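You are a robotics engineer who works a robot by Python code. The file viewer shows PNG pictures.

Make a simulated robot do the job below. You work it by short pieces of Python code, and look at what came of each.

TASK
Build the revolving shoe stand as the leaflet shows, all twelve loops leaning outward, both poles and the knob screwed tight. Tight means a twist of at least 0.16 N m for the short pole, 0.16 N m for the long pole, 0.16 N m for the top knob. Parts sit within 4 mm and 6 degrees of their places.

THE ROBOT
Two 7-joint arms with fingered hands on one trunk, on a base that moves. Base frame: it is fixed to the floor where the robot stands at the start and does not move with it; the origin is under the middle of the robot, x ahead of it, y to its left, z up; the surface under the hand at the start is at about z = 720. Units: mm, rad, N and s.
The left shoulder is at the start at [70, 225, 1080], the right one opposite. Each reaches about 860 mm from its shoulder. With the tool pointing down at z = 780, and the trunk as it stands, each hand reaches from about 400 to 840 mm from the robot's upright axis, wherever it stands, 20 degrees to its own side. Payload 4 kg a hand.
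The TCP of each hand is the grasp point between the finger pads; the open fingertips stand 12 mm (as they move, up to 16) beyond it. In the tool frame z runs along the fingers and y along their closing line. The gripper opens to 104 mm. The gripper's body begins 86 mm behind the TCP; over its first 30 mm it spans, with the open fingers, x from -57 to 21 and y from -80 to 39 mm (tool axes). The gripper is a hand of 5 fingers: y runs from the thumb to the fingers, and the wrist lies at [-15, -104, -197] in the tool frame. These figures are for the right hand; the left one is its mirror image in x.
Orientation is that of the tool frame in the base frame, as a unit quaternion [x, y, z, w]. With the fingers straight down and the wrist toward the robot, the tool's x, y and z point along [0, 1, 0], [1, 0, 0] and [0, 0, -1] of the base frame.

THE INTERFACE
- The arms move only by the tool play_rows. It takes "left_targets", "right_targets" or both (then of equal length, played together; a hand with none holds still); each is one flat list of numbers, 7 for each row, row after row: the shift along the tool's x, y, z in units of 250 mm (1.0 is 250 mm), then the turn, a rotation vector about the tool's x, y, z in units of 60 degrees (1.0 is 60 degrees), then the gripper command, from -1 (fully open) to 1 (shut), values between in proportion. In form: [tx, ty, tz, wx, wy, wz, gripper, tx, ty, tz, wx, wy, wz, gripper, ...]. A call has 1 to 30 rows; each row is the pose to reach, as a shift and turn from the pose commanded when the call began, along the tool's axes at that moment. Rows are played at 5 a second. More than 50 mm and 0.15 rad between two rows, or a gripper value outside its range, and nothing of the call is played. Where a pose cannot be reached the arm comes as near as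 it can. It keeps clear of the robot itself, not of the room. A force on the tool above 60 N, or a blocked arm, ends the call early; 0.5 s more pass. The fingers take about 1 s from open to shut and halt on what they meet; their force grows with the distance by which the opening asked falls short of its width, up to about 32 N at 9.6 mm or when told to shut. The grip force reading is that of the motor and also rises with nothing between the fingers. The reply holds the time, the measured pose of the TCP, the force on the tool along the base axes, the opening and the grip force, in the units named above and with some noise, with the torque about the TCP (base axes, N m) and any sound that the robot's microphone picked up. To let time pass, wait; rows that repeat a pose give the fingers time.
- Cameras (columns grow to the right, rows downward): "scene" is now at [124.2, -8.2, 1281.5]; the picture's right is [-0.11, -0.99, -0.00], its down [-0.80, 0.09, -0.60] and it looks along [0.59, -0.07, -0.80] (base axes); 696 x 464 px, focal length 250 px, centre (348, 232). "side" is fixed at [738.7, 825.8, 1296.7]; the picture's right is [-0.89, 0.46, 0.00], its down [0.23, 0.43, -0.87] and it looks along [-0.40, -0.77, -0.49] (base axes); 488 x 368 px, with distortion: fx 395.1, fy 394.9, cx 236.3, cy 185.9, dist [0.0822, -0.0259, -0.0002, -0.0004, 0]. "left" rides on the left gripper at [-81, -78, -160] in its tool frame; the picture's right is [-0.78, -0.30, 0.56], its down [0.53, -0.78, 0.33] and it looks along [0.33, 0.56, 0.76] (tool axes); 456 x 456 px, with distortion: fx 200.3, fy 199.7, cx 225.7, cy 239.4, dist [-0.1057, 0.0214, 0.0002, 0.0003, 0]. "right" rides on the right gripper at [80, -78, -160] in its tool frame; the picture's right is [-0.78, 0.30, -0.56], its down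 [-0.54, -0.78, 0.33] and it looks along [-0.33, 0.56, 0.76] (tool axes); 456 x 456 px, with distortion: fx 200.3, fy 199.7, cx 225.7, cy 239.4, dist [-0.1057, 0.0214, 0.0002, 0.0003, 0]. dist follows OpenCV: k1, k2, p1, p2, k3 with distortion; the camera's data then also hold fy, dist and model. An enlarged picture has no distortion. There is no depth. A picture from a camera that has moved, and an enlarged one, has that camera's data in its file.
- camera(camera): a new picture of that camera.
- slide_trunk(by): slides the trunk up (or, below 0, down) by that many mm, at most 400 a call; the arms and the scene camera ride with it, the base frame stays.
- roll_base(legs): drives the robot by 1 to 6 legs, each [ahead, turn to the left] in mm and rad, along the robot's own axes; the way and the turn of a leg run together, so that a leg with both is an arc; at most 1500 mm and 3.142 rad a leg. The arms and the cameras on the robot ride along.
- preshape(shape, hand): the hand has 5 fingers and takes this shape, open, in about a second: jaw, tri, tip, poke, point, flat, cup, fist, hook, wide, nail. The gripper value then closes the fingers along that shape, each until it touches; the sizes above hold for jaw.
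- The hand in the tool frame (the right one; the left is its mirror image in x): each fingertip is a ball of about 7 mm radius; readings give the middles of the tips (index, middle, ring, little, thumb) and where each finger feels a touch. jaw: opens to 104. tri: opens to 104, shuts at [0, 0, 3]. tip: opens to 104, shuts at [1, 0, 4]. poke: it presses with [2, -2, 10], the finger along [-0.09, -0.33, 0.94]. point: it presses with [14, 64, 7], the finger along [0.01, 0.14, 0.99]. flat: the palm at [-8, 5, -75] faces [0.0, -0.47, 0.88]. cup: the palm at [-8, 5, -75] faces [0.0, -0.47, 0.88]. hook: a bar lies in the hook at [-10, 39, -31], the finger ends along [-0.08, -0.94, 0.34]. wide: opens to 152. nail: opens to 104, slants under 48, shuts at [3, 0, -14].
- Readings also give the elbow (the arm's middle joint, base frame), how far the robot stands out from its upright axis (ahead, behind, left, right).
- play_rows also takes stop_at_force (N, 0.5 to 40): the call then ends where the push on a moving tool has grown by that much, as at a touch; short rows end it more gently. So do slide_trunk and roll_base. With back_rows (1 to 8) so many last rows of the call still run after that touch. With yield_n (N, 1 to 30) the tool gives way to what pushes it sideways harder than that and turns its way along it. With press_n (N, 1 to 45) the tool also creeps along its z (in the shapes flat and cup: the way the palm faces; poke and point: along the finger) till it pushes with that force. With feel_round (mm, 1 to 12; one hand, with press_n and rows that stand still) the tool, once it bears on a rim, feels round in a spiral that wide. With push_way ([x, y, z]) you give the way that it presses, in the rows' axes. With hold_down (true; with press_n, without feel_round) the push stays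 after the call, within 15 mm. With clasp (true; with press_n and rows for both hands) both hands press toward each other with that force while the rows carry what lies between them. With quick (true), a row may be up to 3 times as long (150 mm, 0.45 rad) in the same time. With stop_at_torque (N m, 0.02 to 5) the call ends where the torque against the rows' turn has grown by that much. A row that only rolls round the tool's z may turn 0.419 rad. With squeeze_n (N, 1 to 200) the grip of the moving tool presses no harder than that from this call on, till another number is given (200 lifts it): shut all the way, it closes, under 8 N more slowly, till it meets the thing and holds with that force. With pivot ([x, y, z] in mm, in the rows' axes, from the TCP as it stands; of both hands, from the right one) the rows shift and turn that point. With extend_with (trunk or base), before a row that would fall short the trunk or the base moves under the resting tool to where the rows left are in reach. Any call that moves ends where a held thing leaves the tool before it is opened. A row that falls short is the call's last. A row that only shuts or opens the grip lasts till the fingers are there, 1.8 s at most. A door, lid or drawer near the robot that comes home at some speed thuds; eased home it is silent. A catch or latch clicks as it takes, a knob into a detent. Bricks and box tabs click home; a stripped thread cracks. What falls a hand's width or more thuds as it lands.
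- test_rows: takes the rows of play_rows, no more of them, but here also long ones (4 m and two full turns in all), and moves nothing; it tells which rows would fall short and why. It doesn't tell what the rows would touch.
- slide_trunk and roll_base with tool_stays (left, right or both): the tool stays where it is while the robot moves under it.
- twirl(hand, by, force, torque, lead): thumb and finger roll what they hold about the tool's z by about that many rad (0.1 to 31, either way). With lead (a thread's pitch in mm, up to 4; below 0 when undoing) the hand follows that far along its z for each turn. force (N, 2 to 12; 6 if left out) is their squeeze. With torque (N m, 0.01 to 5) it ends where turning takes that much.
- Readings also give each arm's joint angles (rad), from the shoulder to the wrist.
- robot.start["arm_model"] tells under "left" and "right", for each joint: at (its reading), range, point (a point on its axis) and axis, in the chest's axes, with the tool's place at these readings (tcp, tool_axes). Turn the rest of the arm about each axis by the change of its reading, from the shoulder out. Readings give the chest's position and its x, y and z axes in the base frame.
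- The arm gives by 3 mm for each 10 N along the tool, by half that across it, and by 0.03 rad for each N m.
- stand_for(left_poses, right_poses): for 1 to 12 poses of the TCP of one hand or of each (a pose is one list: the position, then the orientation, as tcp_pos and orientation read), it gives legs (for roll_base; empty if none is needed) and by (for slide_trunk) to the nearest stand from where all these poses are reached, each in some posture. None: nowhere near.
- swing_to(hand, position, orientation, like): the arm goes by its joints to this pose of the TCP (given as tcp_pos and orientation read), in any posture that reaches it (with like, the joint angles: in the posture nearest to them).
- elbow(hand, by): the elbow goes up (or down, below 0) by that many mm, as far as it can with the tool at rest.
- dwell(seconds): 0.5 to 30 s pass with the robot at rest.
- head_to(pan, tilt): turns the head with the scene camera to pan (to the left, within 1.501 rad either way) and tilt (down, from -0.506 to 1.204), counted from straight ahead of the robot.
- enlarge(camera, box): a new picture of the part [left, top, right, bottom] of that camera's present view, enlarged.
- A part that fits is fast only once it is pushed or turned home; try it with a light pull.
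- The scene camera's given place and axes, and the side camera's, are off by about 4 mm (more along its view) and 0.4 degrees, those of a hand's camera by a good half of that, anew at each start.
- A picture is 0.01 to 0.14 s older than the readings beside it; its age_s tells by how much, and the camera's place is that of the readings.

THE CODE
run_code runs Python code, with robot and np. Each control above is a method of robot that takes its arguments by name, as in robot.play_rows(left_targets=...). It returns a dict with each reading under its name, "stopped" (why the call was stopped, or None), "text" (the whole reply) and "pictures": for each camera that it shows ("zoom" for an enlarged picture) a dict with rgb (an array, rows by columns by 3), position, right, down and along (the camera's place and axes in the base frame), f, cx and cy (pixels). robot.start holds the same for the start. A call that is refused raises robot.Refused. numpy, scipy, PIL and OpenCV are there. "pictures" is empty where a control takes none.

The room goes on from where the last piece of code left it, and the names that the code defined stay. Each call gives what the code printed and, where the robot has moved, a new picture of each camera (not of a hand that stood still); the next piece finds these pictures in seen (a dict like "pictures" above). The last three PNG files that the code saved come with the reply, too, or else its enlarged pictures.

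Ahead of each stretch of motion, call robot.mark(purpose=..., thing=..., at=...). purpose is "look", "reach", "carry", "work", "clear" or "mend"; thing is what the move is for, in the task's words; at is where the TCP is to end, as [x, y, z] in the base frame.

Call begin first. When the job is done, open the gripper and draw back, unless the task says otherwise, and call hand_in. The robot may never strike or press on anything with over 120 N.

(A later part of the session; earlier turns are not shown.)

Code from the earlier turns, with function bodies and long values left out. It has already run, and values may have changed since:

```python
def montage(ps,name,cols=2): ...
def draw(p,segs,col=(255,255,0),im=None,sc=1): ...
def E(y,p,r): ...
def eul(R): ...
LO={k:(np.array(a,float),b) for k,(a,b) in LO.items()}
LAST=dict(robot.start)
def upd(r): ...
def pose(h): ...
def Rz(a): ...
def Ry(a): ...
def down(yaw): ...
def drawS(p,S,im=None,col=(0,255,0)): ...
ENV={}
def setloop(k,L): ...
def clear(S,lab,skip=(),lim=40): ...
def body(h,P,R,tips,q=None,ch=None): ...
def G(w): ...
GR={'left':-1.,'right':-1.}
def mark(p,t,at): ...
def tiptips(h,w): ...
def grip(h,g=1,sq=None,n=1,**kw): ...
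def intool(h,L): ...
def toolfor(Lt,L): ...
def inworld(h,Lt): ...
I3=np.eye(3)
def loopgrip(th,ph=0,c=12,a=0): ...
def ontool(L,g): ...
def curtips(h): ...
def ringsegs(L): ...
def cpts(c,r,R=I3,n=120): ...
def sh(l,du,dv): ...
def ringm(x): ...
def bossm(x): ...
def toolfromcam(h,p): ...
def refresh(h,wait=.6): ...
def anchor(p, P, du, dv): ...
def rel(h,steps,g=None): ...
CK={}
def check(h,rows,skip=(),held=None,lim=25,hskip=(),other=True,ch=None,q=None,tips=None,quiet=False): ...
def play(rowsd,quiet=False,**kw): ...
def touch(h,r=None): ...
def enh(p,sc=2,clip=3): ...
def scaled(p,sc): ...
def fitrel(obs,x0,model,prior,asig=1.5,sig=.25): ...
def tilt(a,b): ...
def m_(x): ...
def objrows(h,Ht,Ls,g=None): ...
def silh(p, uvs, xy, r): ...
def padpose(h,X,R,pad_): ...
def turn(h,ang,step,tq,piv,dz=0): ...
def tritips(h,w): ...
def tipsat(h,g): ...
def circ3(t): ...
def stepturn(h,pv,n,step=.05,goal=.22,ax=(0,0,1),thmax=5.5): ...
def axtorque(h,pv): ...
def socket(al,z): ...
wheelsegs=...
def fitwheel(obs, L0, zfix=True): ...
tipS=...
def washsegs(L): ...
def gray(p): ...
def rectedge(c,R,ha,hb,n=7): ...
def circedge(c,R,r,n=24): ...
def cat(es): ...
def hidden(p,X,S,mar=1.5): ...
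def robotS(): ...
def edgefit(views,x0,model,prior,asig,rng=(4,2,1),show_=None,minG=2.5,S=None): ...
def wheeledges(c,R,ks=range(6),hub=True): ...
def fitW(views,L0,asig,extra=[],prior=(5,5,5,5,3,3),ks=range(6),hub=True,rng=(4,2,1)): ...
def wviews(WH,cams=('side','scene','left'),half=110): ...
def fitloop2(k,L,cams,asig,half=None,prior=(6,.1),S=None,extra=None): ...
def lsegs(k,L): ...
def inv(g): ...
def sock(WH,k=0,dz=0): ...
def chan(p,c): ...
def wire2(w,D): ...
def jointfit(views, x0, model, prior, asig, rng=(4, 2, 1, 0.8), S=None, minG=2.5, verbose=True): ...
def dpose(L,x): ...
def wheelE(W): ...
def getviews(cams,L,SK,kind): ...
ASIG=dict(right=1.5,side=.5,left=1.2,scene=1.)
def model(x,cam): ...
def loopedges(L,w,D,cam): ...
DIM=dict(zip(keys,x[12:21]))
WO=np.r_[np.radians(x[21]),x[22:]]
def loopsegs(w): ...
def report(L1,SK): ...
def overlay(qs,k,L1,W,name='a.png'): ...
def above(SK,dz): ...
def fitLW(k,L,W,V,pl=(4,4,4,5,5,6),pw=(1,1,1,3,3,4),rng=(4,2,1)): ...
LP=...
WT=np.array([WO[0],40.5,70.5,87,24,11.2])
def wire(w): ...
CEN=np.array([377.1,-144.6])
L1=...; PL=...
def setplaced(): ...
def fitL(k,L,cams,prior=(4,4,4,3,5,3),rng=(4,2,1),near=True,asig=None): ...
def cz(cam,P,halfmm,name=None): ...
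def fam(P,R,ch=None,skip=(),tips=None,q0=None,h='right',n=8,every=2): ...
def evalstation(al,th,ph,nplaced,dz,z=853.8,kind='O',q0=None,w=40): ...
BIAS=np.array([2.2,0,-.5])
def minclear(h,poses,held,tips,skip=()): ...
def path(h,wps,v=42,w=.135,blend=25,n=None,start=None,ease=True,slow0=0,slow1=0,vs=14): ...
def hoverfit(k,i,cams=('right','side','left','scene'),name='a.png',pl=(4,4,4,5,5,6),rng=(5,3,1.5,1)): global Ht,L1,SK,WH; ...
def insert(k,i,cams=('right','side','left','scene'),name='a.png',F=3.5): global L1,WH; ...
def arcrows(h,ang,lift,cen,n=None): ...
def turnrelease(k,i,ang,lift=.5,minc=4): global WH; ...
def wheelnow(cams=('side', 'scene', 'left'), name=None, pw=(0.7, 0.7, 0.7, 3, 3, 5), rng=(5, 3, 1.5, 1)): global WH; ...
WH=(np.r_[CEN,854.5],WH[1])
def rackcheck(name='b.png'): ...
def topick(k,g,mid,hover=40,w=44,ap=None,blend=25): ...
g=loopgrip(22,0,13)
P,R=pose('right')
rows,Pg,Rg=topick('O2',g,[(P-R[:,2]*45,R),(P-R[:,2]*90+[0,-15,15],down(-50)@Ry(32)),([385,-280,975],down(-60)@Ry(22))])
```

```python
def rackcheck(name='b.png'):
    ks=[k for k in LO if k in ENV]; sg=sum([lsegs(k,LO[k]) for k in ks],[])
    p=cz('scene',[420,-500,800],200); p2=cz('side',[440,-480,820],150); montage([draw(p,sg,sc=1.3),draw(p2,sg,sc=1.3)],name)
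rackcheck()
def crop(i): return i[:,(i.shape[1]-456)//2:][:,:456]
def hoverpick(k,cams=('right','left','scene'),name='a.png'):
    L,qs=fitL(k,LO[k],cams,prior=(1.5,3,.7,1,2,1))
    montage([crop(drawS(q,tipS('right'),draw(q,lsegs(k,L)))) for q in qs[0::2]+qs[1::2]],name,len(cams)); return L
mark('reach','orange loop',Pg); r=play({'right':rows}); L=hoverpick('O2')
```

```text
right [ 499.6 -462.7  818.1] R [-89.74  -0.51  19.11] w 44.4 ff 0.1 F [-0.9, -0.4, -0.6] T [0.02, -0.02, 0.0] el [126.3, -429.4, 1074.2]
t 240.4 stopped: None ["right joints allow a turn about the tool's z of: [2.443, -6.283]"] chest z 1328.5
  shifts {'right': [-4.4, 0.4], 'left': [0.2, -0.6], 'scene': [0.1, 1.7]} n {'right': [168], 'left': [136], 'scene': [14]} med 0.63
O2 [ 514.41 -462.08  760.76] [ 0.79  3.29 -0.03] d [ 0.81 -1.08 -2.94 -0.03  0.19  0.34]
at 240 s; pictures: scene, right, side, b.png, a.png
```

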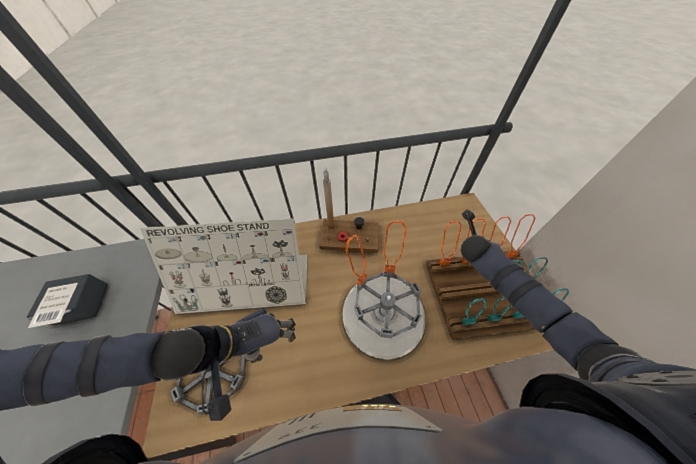

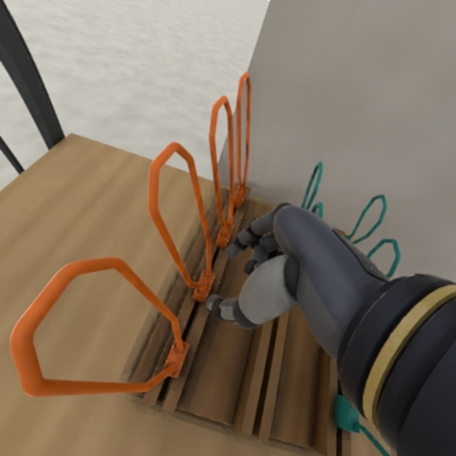

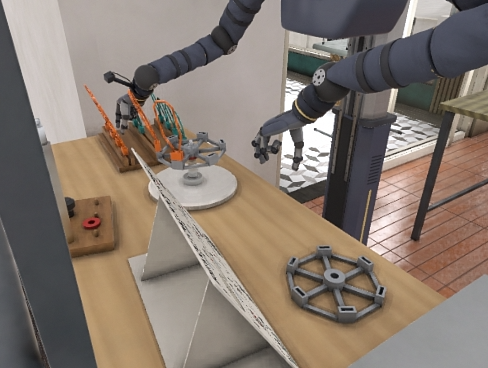

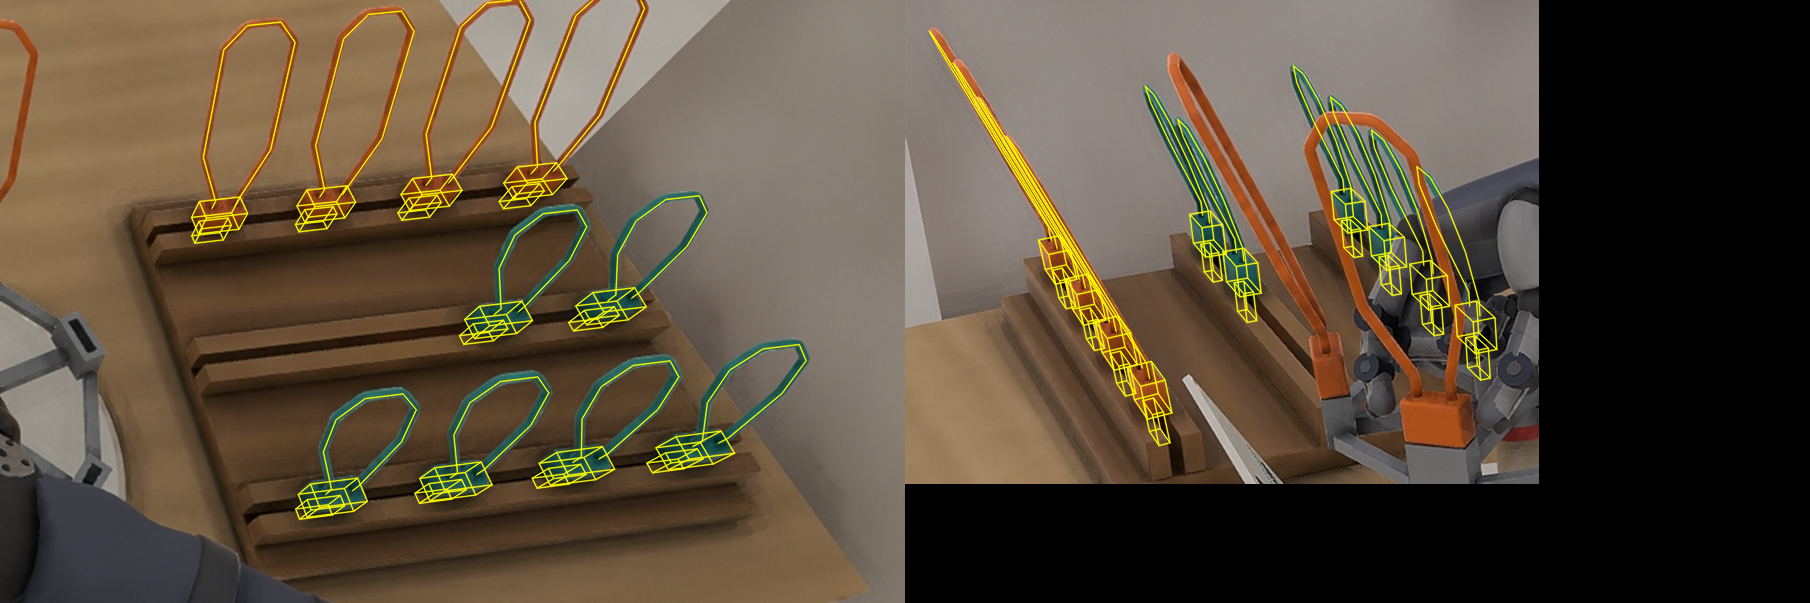

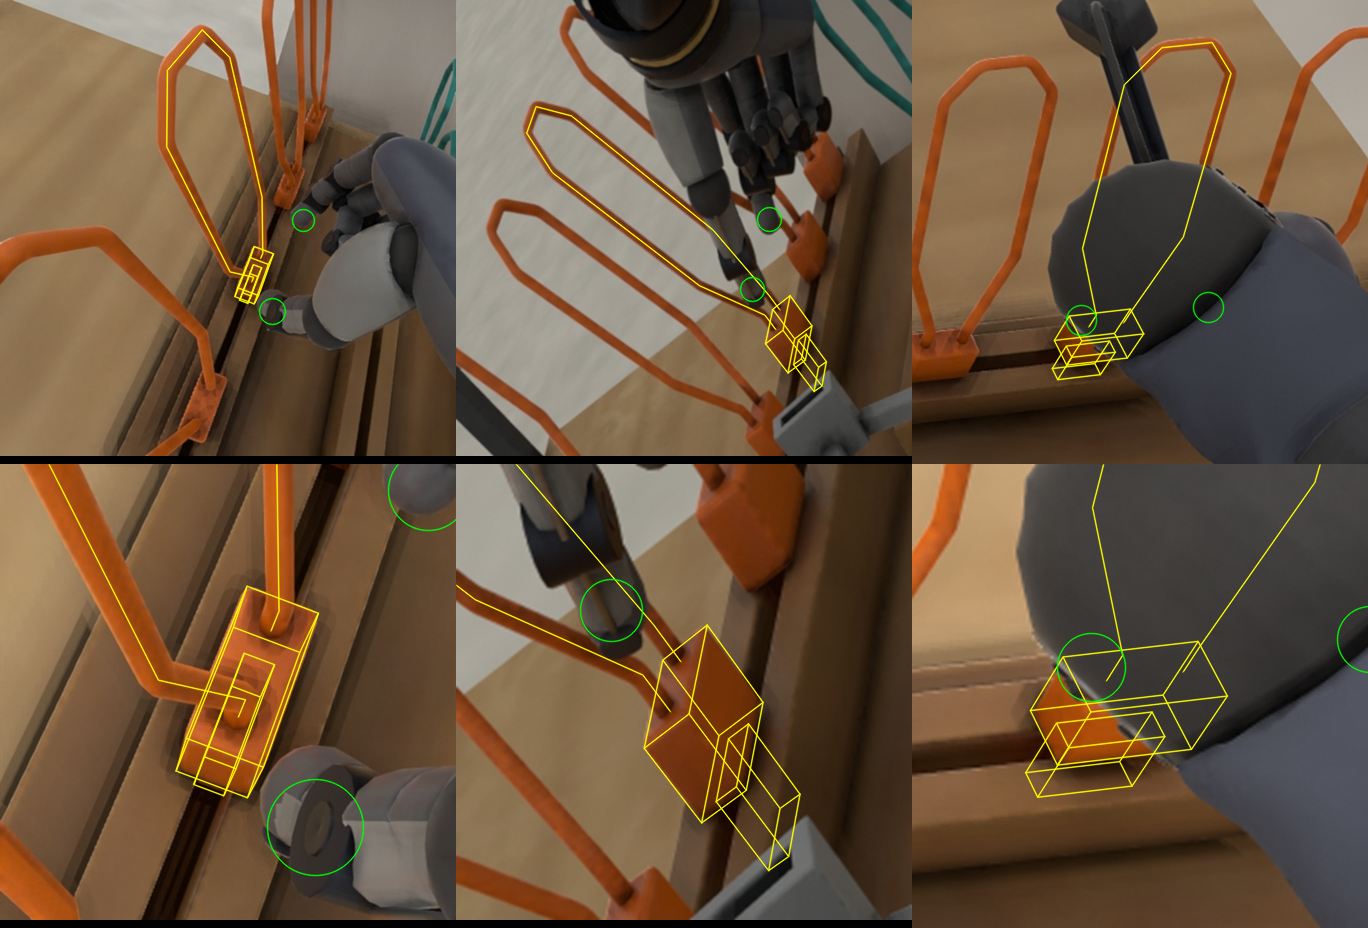

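```python
def descend(k,g,name='a.png',cams=('right','left','side')):
    Pg,Rg=ontool(LO[k],g); Pg=Pg-BIAS
    r=play({'right':path('right',[(Pg,Rg,G(43))],v=17)}); print('reading-target',pose('right')[0]-Pg)
    L=LO[k]; ims=[cz(c,L[0]+L[1]@[0,0,13],36) for c in cams]; montage([crop(q['rgb']) for q in ims],name,len(cams))
setloop('O2',(np.array([514,-461.5,763.5]),E(.5,3.2,0)))
descend('O2',g)
```

```text
right [ 509.2 -463.2  780.5] R [-89.21  -0.13  18.75] w 44.0 ff 0.1 F [0.6, 0.3, -0.1] T [0.03, -0.01, -0.02] el [142.4, -409.4, 1067.2]
t 241.5 stopped: None ["right joints allow a turn about the tool's z of: [2.094, -6.283]"] chest z 1328.5
reading-target [-1.98 -0.89  0.18]
at 242 s; pictures: scene, right, side, a.png
```

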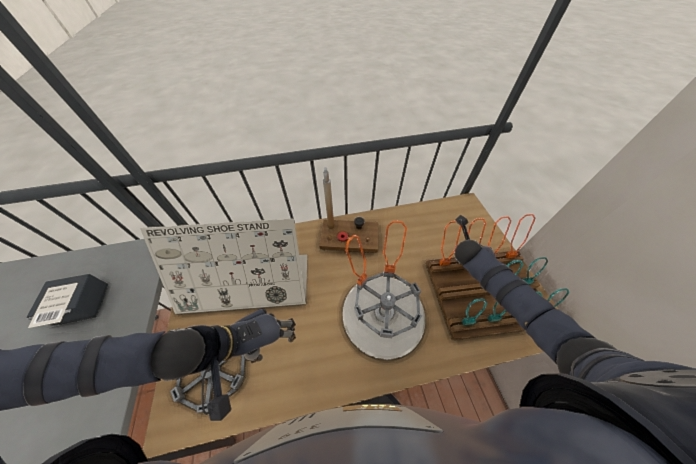

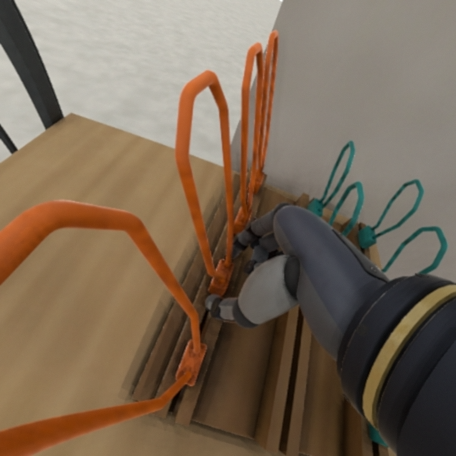

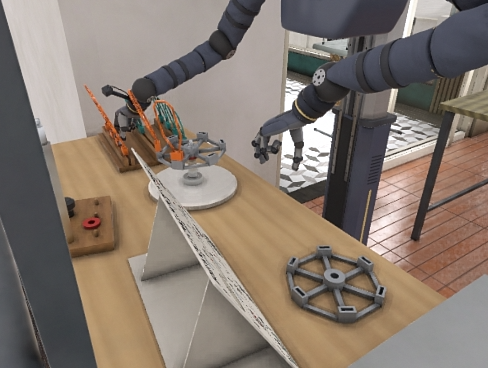

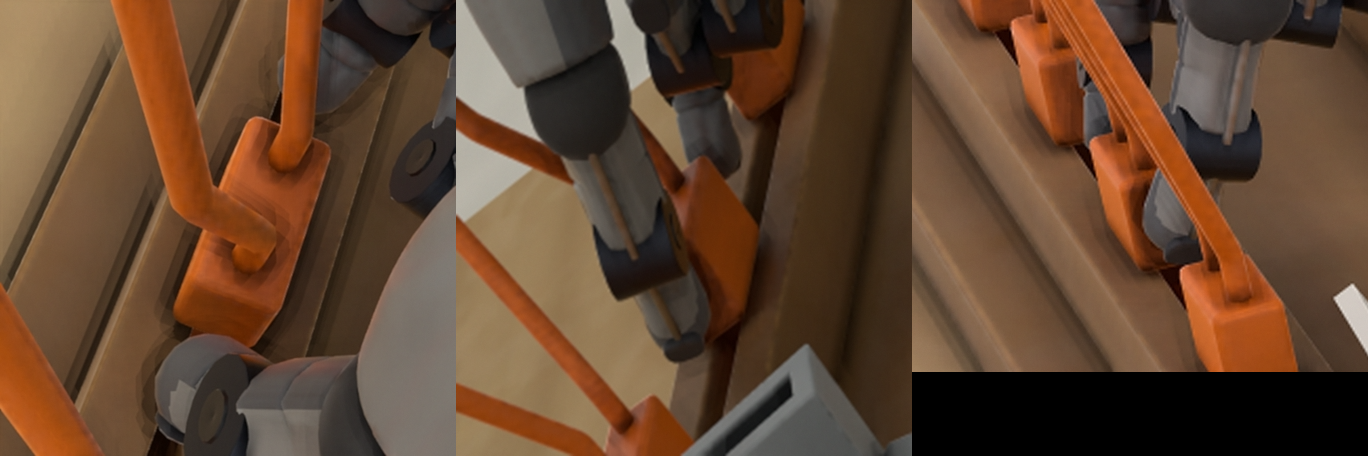

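```python
import inspect
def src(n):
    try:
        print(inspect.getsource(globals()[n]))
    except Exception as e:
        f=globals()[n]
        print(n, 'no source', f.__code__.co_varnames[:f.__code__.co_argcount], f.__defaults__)
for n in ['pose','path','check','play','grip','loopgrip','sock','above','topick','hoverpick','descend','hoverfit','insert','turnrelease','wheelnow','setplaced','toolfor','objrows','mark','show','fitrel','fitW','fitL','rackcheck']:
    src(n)
print(pose('right'),pose('left'),WH,PL,list(ENV.keys()))
print(LO)
```

```text
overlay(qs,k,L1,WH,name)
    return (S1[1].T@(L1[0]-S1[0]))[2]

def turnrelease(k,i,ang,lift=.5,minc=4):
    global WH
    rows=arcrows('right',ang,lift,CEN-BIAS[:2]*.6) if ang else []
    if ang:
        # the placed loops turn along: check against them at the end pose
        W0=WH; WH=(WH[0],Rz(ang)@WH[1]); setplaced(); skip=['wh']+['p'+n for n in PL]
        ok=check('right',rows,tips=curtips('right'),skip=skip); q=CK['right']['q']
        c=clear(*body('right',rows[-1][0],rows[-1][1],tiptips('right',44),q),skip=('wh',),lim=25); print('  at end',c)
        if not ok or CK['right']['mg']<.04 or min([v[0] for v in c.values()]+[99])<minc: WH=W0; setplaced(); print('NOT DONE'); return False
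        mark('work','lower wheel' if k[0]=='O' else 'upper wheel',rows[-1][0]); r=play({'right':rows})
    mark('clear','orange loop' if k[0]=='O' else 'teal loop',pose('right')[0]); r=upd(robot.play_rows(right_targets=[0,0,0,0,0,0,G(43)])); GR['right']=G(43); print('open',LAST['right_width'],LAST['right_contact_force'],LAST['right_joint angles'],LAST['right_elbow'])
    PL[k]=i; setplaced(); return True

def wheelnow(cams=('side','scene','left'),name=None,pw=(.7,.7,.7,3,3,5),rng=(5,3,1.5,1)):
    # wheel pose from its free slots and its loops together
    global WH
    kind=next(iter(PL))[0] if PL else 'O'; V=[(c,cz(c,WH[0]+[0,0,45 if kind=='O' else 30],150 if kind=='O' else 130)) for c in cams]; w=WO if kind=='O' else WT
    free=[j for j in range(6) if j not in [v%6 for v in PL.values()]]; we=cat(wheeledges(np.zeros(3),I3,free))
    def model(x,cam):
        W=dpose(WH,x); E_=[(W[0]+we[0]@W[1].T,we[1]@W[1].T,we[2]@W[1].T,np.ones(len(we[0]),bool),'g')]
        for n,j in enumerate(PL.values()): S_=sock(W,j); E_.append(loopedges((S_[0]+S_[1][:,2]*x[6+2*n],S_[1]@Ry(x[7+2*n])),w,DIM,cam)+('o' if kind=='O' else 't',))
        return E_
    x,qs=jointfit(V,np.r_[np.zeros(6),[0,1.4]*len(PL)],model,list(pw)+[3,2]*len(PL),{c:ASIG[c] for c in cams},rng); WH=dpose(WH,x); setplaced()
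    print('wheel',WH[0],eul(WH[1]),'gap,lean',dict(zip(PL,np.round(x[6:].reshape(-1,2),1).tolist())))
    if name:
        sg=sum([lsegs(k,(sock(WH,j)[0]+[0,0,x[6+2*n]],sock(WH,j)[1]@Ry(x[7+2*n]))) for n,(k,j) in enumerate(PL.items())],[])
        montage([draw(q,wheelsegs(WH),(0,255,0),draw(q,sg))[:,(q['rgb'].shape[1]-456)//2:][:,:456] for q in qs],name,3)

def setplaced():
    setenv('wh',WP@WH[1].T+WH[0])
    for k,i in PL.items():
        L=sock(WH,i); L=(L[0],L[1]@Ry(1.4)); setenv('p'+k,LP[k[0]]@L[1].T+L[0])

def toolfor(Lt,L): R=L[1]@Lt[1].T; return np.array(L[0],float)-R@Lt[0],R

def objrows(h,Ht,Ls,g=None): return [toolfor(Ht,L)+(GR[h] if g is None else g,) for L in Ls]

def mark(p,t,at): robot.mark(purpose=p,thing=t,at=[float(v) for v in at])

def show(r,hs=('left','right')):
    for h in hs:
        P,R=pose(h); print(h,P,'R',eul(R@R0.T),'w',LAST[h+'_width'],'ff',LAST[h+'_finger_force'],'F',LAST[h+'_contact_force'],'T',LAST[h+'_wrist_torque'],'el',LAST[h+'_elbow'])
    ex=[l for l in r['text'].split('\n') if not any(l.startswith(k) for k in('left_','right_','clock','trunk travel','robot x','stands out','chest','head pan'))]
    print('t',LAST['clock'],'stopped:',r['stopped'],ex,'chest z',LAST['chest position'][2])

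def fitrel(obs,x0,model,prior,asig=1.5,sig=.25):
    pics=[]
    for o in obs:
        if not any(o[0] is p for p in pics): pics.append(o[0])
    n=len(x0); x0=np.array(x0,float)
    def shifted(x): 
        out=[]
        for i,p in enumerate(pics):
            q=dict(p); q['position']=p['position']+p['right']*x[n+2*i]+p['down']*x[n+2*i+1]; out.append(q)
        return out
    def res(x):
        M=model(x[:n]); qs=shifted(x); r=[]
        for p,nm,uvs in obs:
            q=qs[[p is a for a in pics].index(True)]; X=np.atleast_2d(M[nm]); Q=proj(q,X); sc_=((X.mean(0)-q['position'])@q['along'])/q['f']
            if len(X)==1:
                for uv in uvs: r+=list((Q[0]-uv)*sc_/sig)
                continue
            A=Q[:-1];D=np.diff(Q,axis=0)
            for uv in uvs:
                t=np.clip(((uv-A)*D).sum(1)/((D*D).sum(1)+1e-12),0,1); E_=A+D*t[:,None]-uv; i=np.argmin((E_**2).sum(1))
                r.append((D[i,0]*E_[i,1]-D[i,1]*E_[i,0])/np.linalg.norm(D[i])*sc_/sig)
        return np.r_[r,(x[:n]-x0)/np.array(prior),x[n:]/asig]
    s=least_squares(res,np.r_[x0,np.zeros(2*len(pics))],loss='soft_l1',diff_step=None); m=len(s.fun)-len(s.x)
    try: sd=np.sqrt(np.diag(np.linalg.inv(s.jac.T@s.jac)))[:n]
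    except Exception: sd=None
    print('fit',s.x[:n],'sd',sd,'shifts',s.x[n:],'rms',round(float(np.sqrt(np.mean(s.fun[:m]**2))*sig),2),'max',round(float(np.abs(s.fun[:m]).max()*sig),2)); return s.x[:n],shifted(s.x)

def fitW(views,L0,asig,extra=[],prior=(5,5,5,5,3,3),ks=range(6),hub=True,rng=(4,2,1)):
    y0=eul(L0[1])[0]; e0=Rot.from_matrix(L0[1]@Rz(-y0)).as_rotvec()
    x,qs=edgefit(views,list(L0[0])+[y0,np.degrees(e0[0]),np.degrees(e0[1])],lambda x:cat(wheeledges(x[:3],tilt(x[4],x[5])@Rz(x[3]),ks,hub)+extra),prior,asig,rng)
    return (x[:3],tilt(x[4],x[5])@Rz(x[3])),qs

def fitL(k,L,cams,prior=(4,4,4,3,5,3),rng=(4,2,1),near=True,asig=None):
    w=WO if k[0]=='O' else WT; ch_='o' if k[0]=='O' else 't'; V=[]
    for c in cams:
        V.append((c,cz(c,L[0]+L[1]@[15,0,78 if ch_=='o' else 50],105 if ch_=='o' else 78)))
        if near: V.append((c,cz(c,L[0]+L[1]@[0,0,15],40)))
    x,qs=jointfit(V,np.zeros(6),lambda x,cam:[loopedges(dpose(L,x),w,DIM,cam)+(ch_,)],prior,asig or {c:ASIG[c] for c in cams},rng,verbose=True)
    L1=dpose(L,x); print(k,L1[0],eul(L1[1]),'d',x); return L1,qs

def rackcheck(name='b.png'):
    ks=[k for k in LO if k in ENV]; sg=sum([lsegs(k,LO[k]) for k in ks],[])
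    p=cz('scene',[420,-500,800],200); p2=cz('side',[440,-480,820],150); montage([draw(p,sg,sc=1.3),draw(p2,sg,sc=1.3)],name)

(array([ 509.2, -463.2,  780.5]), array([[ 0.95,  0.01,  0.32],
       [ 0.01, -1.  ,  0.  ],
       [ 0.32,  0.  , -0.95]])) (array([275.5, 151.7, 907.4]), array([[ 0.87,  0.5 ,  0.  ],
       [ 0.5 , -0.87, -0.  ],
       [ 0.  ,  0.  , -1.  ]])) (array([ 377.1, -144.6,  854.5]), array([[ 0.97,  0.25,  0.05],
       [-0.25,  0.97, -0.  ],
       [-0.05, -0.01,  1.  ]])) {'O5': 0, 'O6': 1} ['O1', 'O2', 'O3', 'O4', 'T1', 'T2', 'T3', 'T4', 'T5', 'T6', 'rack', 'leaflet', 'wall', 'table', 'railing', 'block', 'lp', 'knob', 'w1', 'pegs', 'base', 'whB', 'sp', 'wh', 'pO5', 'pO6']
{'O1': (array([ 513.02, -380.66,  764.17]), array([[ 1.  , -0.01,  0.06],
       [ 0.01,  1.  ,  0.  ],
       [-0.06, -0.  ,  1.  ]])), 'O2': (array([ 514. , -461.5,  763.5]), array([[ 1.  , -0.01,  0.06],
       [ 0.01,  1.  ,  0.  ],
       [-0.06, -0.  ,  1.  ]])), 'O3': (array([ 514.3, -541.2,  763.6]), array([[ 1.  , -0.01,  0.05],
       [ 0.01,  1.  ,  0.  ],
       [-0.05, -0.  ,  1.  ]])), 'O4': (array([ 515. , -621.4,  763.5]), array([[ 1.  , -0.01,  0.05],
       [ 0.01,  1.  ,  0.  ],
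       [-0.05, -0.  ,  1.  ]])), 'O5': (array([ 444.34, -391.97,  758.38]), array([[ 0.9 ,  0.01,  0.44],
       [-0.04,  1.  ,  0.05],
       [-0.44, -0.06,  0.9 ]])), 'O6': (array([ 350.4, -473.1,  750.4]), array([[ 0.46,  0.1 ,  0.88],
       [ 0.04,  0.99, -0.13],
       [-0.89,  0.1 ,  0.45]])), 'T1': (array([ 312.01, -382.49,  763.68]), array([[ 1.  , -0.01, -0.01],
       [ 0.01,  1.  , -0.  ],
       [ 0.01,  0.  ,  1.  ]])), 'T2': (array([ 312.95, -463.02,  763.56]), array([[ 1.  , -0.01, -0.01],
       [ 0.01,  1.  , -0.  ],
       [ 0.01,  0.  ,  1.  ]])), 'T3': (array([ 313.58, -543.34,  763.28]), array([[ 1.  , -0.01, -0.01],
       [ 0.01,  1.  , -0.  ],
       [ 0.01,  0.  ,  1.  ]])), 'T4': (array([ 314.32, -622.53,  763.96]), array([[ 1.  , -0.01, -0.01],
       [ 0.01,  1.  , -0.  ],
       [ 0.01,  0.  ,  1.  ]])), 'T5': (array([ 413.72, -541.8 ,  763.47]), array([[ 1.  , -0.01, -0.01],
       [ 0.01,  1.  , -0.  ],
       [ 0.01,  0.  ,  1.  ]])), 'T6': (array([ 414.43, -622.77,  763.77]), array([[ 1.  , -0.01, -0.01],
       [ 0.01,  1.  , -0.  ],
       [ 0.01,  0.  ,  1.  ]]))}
at 242 s; pictures: none, as the robot has not moved
```

```python
import linecache
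ks=[k for k in linecache.cache if k.startswith('<')]
print(len(ks),ks[-12:])
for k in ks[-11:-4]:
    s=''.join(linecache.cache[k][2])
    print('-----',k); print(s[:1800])
L=LO['O2']; ims=[cz(c,L[0]+L[1]@[0,0,13],45) for c in ('right','scene','side')]; montage([crop(q['rgb']) for q in ims],'a.png',3)
```

```text
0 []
at 242 s; pictures: a.png
```

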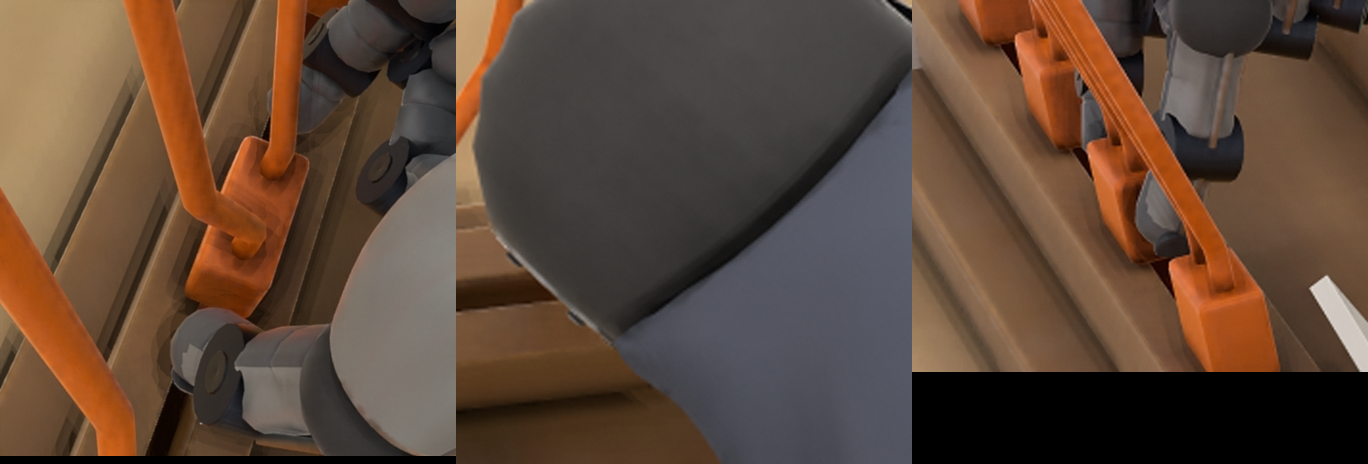

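```python
print(g, eul(WH[1]))
mark('reach','orange loop',pose('right')[0])
grip('right',1,18,n=2); print(touch('right'))
Ht=inv(g); O2env=ENV.pop('O2')
SK=sock(WH,2); print(SK[0],eul(SK[1]))
L0=inworld('right',Ht); print(L0[0],eul(L0[1]))
held=LP['O'][::5]@Ht[1].T+Ht[0]
print(LAST['right_joint angles'],LAST['right_elbow'])
for k in ('pO5','pO6','O1','T1','T5','leaflet','lp','block'):
    d=ENV[k].data; print(k,d.min(0),d.max(0))
```

```text
(array([-1.53, -0.8 , 16.26]), array([[ 0.93,  0.  ,  0.37],
       [ 0.  , -1.  ,  0.  ],
       [ 0.37,  0.  , -0.93]])) [-14.24   2.83  -0.56]
right [ 509.2 -463.3  780.7] R [-89.21  -0.13  18.75] w 27.7 ff 18.2 F [0.9, 0.2, -0.4] T [0.0, 0.01, 0.02] el [142.4, -409.4, 1067.2]
t 243.0 stopped: None ["right joints allow a turn about the tool's z of: [2.094, -6.283]"] chest z 1328.5
[-0.1, 19.9, 4.0] [-0.1, -19.9, 2.8]
[[0.1, 16.4, 3.2], None, None, None, [0.0, -14.5, 3.3]]
[352.67 -57.99 855.96] [105.75  -0.93   2.73]
[ 509.8  -462.53  764.37] [ 0.78  3.25 -0.13]
[0.199, 0.623, -0.466, 1.318, -0.073, -1.23, 2.122] [142.4, -409.4, 1067.2]
pO5 [ 453.71 -203.25  829.79] [ 524.13 -144.63 1018.14]
pO6 [423.98 -95.79 830.98] [ 495.93  -31.61 1020.69]
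O1 [ 505.89 -406.8   744.  ] [ 569.   -353.15  933.07]
T1 [ 304.77 -408.88  743.67] [ 340.19 -355.81  879.94]
T5 [ 406.48 -568.19  743.46] [ 441.9  -515.12  879.73]
leaflet [439.  97. 720.] [648. 528. 985.]
lp [722.37 -16.96 744.  ] [ 746.27    7.   1034.  ]
block [ 610.19 -191.13  722.  ] [772.81  45.73 744.5 ]
at 243 s; pictures: scene, right, side
```

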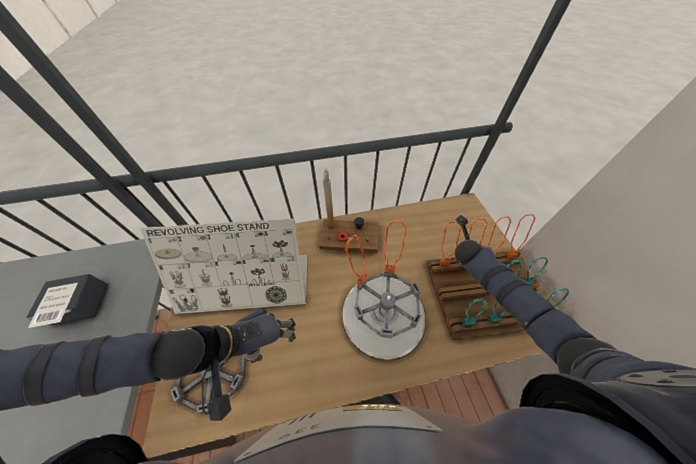

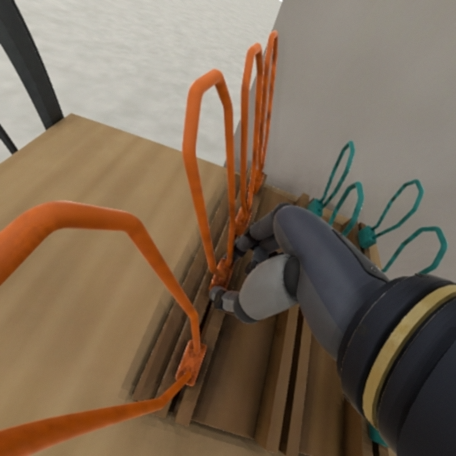

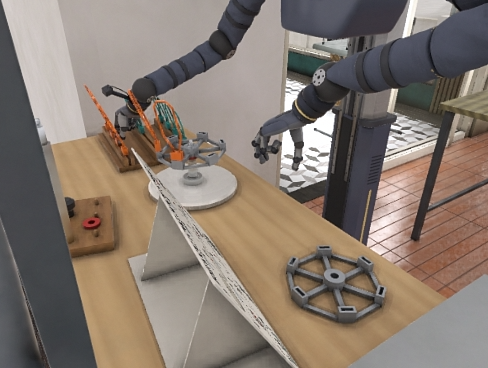

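```python
def carryrows(i,mids,up=34,start=None,hov=28,pre=(-4,-8,62),slow0=24):
    SK=sock(WH,i); L0=inworld('right',Ht) if start is None else start
    W=[(L0[0]+L0[1][:,2]*up,L0[1])]+[(np.array(p,float),E(y,0,0)) for p,y in mids]+[(SK[0]+np.array(pre,float),SK[1]),(SK[0]+[0,0,hov]-BIAS,SK[1])]
    return path('right',[toolfor(Ht,L) for L in W],slow0=slow0,slow1=12,blend=22)
rows=carryrows(2,[((492,-455,900),3),((400,-330,965),40),((345,-150,950),92)])
check('right',rows[2:],held=held,tips=curtips('right'))
check('right',rows[:3],held=held,tips=curtips('right'),skip=('rack',))
for r_ in rows[:6]: print(r_[0])
```

```text
right 21 rows; ik err 0.2 joint margin 0.05 j 4 q [ 0.16  0.75 -0.92  2.18  0.35 -0.95  0.99] elbow [ 122.29 -437.49 1081.29] 
   {'O3': (16.6, 'f0', 0.0), 'T5': (22.3, 'f3', 0.0), 'rack*': (14.6, 'held', 0.0), 'wh*': (8.4, 'held', 20.0)}
right 3 rows; ik err 0.1 joint margin 0.69 j 6 q [ 0.18  0.67 -0.44  1.43 -0.04 -1.31  2.09] elbow [ 135.86 -422.52 1072.26] 
   {'O3': (14.5, 'f0', 0.5), 'T5': (18.3, 'palm', 0.0)}
[ 509.54 -463.28  786.89]
[ 510.14 -463.21  799.27]
[ 509.99 -462.9   814.41]
[ 506.35 -461.5   838.08]
[ 498.93 -458.87  874.73]
[ 489.19 -453.25  913.75]
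at 243 s; pictures: none, as the robot has not moved
```

```python
for mids in ([((492,-455,900),3),((410,-320,945),40),((362,-160,935),90)],
             [((492,-450,900),3),((415,-320,935),35),((370,-170,930),85)],
             [((490,-440,905),5),((420,-310,930),35),((372,-160,925),88)],
             [((490,-450,905),5),((400,-330,925),30),((365,-170,925),80)]):
    rows=carryrows(2,mids); check('right',rows[2:],held=held,tips=curtips('right'))
```

```text
right 21 rows; ik err 0.2 joint margin 0.12 j 4 q [ 0.19  0.76 -0.95  2.18  0.34 -0.95  1.01] elbow [ 127.08 -440.35 1084.86] 
   {'O3': (16.5, 'f0', 0.0), 'T5': (22.3, 'f3', 0.0), 'rack*': (14.3, 'held', 0.0), 'wh*': (8.4, 'held', 20.0)}
right 21 rows; ik err 0.2 joint margin 0.14 j 4 q [ 0.2   0.77 -0.97  2.18  0.34 -0.94  1.03] elbow [ 130.71 -442.4  1087.59] 
   {'O3': (16.6, 'f0', 0.0), 'T5': (22.4, 'f3', 0.0), 'rack*': (13.9, 'held', 0.0), 'wh*': (8.4, 'held', 20.0)}
right 21 rows; ik err 0.2 joint margin 0.16 j 4 q [ 0.21  0.78 -0.99  2.18  0.34 -0.94  1.04] elbow [ 132.89 -443.59 1089.23] 
   {'O3': (16.7, 'f0', 0.0), 'T5': (22.6, 'f3', 0.0), 'rack*': (13.7, 'held', 0.0), 'wh*': (8.4, 'held', 20.0)}
right 21 rows; ik err 0.2 joint margin 0.13 j 4 q [ 0.22  0.78 -0.99  2.18  0.34 -0.94  1.05] elbow [ 133.14 -443.73 1089.42] 
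   {'O3': (16.6, 'f0', 0.0), 'T5': (22.4, 'f3', 0.0), 'rack*': (14.2, 'held', 0.0), 'wh*': (8.4, 'held', 20.0)}
at 243 s; pictures: none, as the robot has not moved
```

```python
rows=carryrows(2,[((490,-440,905),5),((420,-310,930),35),((372,-160,925),88)])
if check('right',rows[2:],held=held,tips=curtips('right')):
    mark('carry','orange loop',rows[-1][0]); r=play({'right':rows}); print(touch('right'))
    if not r['stopped']: hoverfit('O2',2)
```

```text
right 21 rows; ik err 0.2 joint margin 0.16 j 4 q [ 0.21  0.78 -0.99  2.18  0.34 -0.94  1.04] elbow [ 132.89 -443.59 1089.23] 
   {'O3': (16.7, 'f0', 0.0), 'T5': (22.6, 'f3', 0.0), 'rack*': (13.7, 'held', 0.0), 'wh*': (8.4, 'held', 20.0)}
right [353.6 -57.9 904.7] R [15.58  2.71 23.18] w 25.6 ff 17.9 F [0.5, 0.2, 0.1] T [-0.01, -0.02, 0.01] el [131.4, -441.2, 1092.7]
t 247.9 stopped: None ["right joints allow a turn about the tool's z of: [1.222, -0.698]"] chest z 1329.3
[[0.3, 15.4, 3.7], None, None, None, [-0.8, -14.5, 3.5]]
  shifts {'right': [0.9, 2.4], 'side': [-0.2, 2.6], 'left': [0.1, 2.6], 'scene': [-0.2, 0.7]} n {'right': [114, 46], 'side': [165, 126], 'left': [164, 109], 'scene': [128, 30]} med 0.45
  dL [ 1.07 -0.43 -4.79 -2.54 -0.75  0.34] wheel [ 377.74 -144.37  852.33] [-14.31   3.23  -0.77]
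tab tip in socket frame [-0.   -0.14  9.41] rot [-0.5   2.42  0.05]
at 248 s; pictures: scene, right, side, a.png
```

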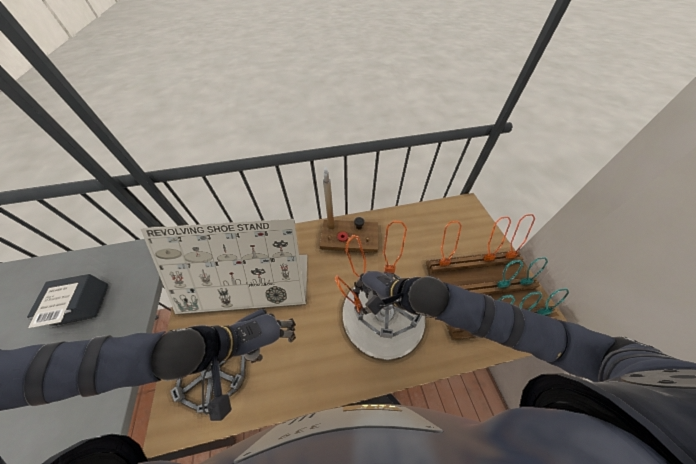

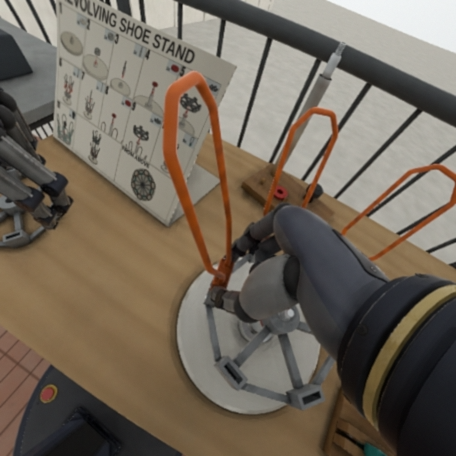

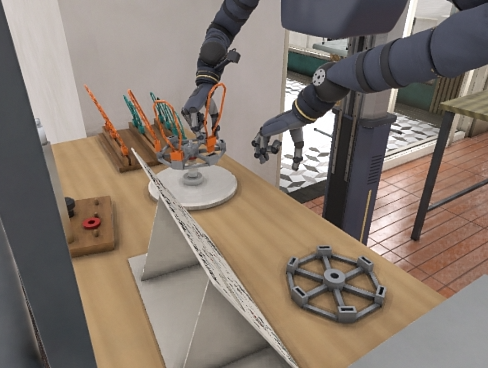

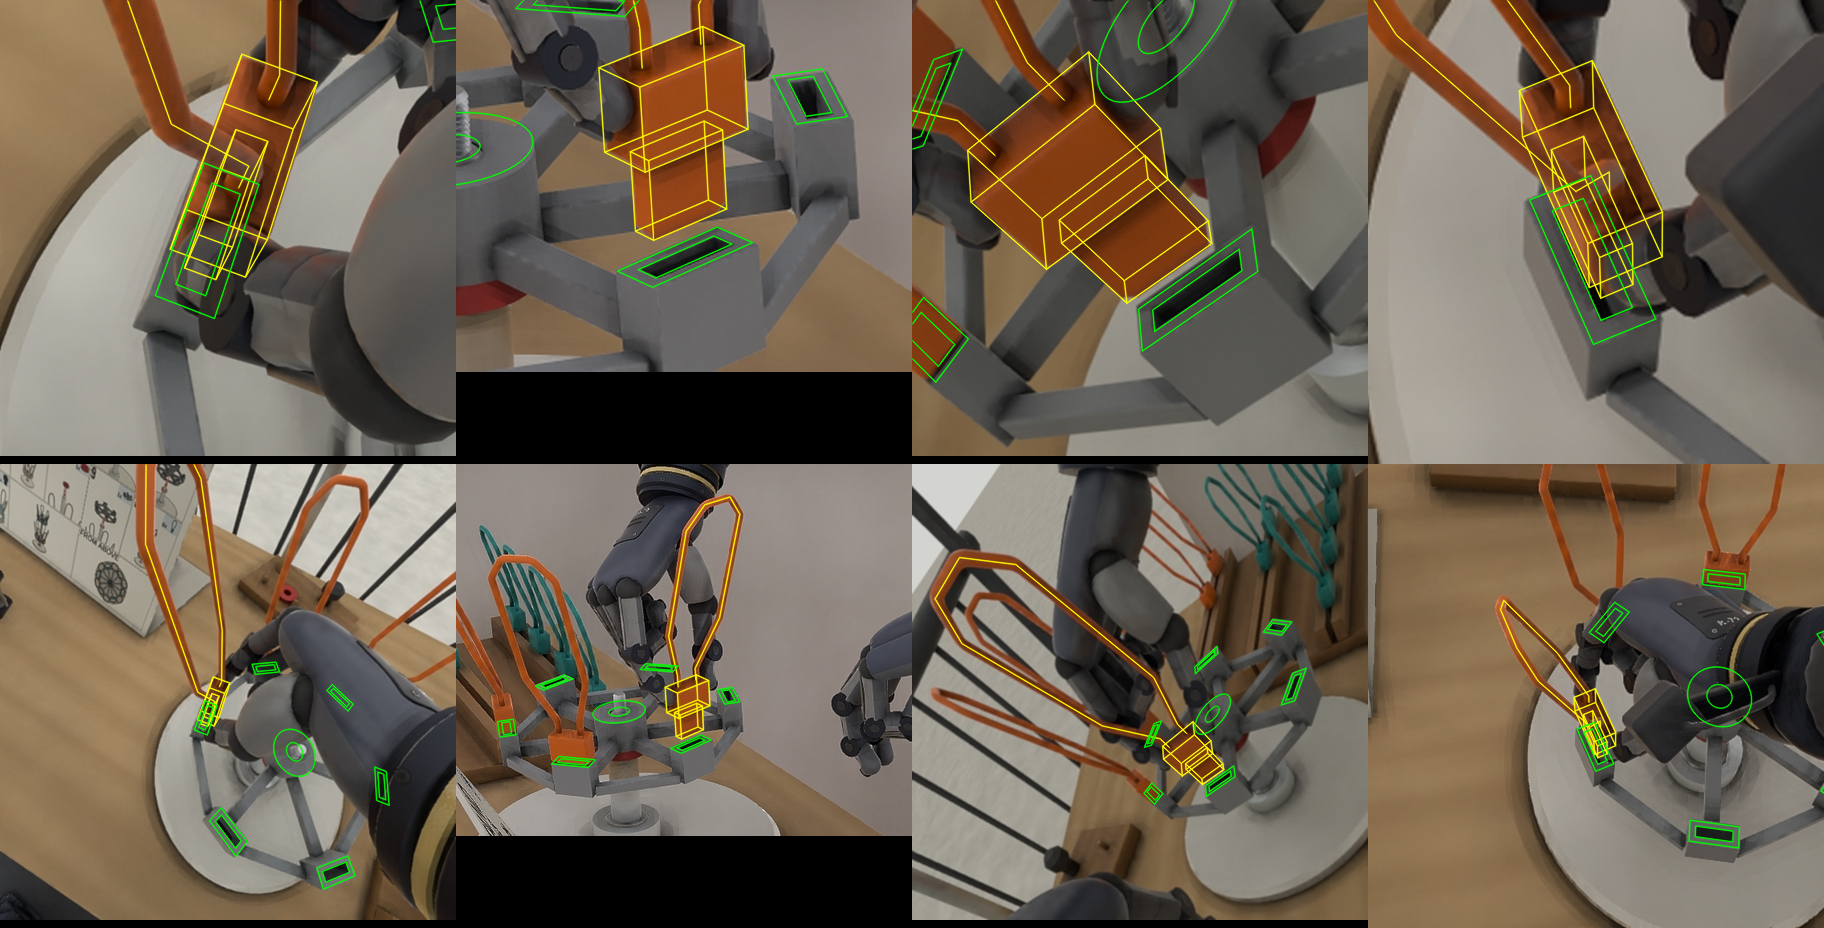

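```python
gap=insert('O2',2); print(gap)
```

```text
right [352.  -60.1 872.2] R [15.72  3.11 25.68] w 25.6 ff 17.6 F [-0.1, 1.5, 1.9] T [0.04, -0.05, 0.02] el [124.9, -442.2, 1088.4]
t 250.5 stopped: stopped in row 9 (right hand): the force on the tool changed by as much as was asked; the commanded pose now lies on the row's line, as far along as the tool got ["right joints allow a turn about the tool's z of: [1.396, -0.698]", "stopped in row 9 (right hand): the force on the tool changed by as much as was asked; the commanded pose now lies on the row's line, as far along as the tool got"] chest z 1329.0
depth by arm [-0.44  0.52 -3.07] [[0.0, 15.7, 4.8], None, None, None, [-1.3, -14.5, 2.5]]
  shifts {'right': [1.5, 2.6], 'side': [-0.1, 1.0], 'left': [-0.3, 1.2], 'scene': [0.3, 0.9]} n {'right': [127, 27], 'side': [172, 103], 'left': [171, 64], 'scene': [158, 36]} med 0.48
  dL [-0.12  0.77  0.82  0.34 -0.31 -0.19] wheel [ 377.08 -144.04  852.62] [-14.23   1.89  -3.85]
tab tip in socket frame [  1.07  -0.39 -16.29] rot [-0.88 -3.66 -0.02]
3.728864649344307
at 250 s; pictures: scene, right, side, a.png
```

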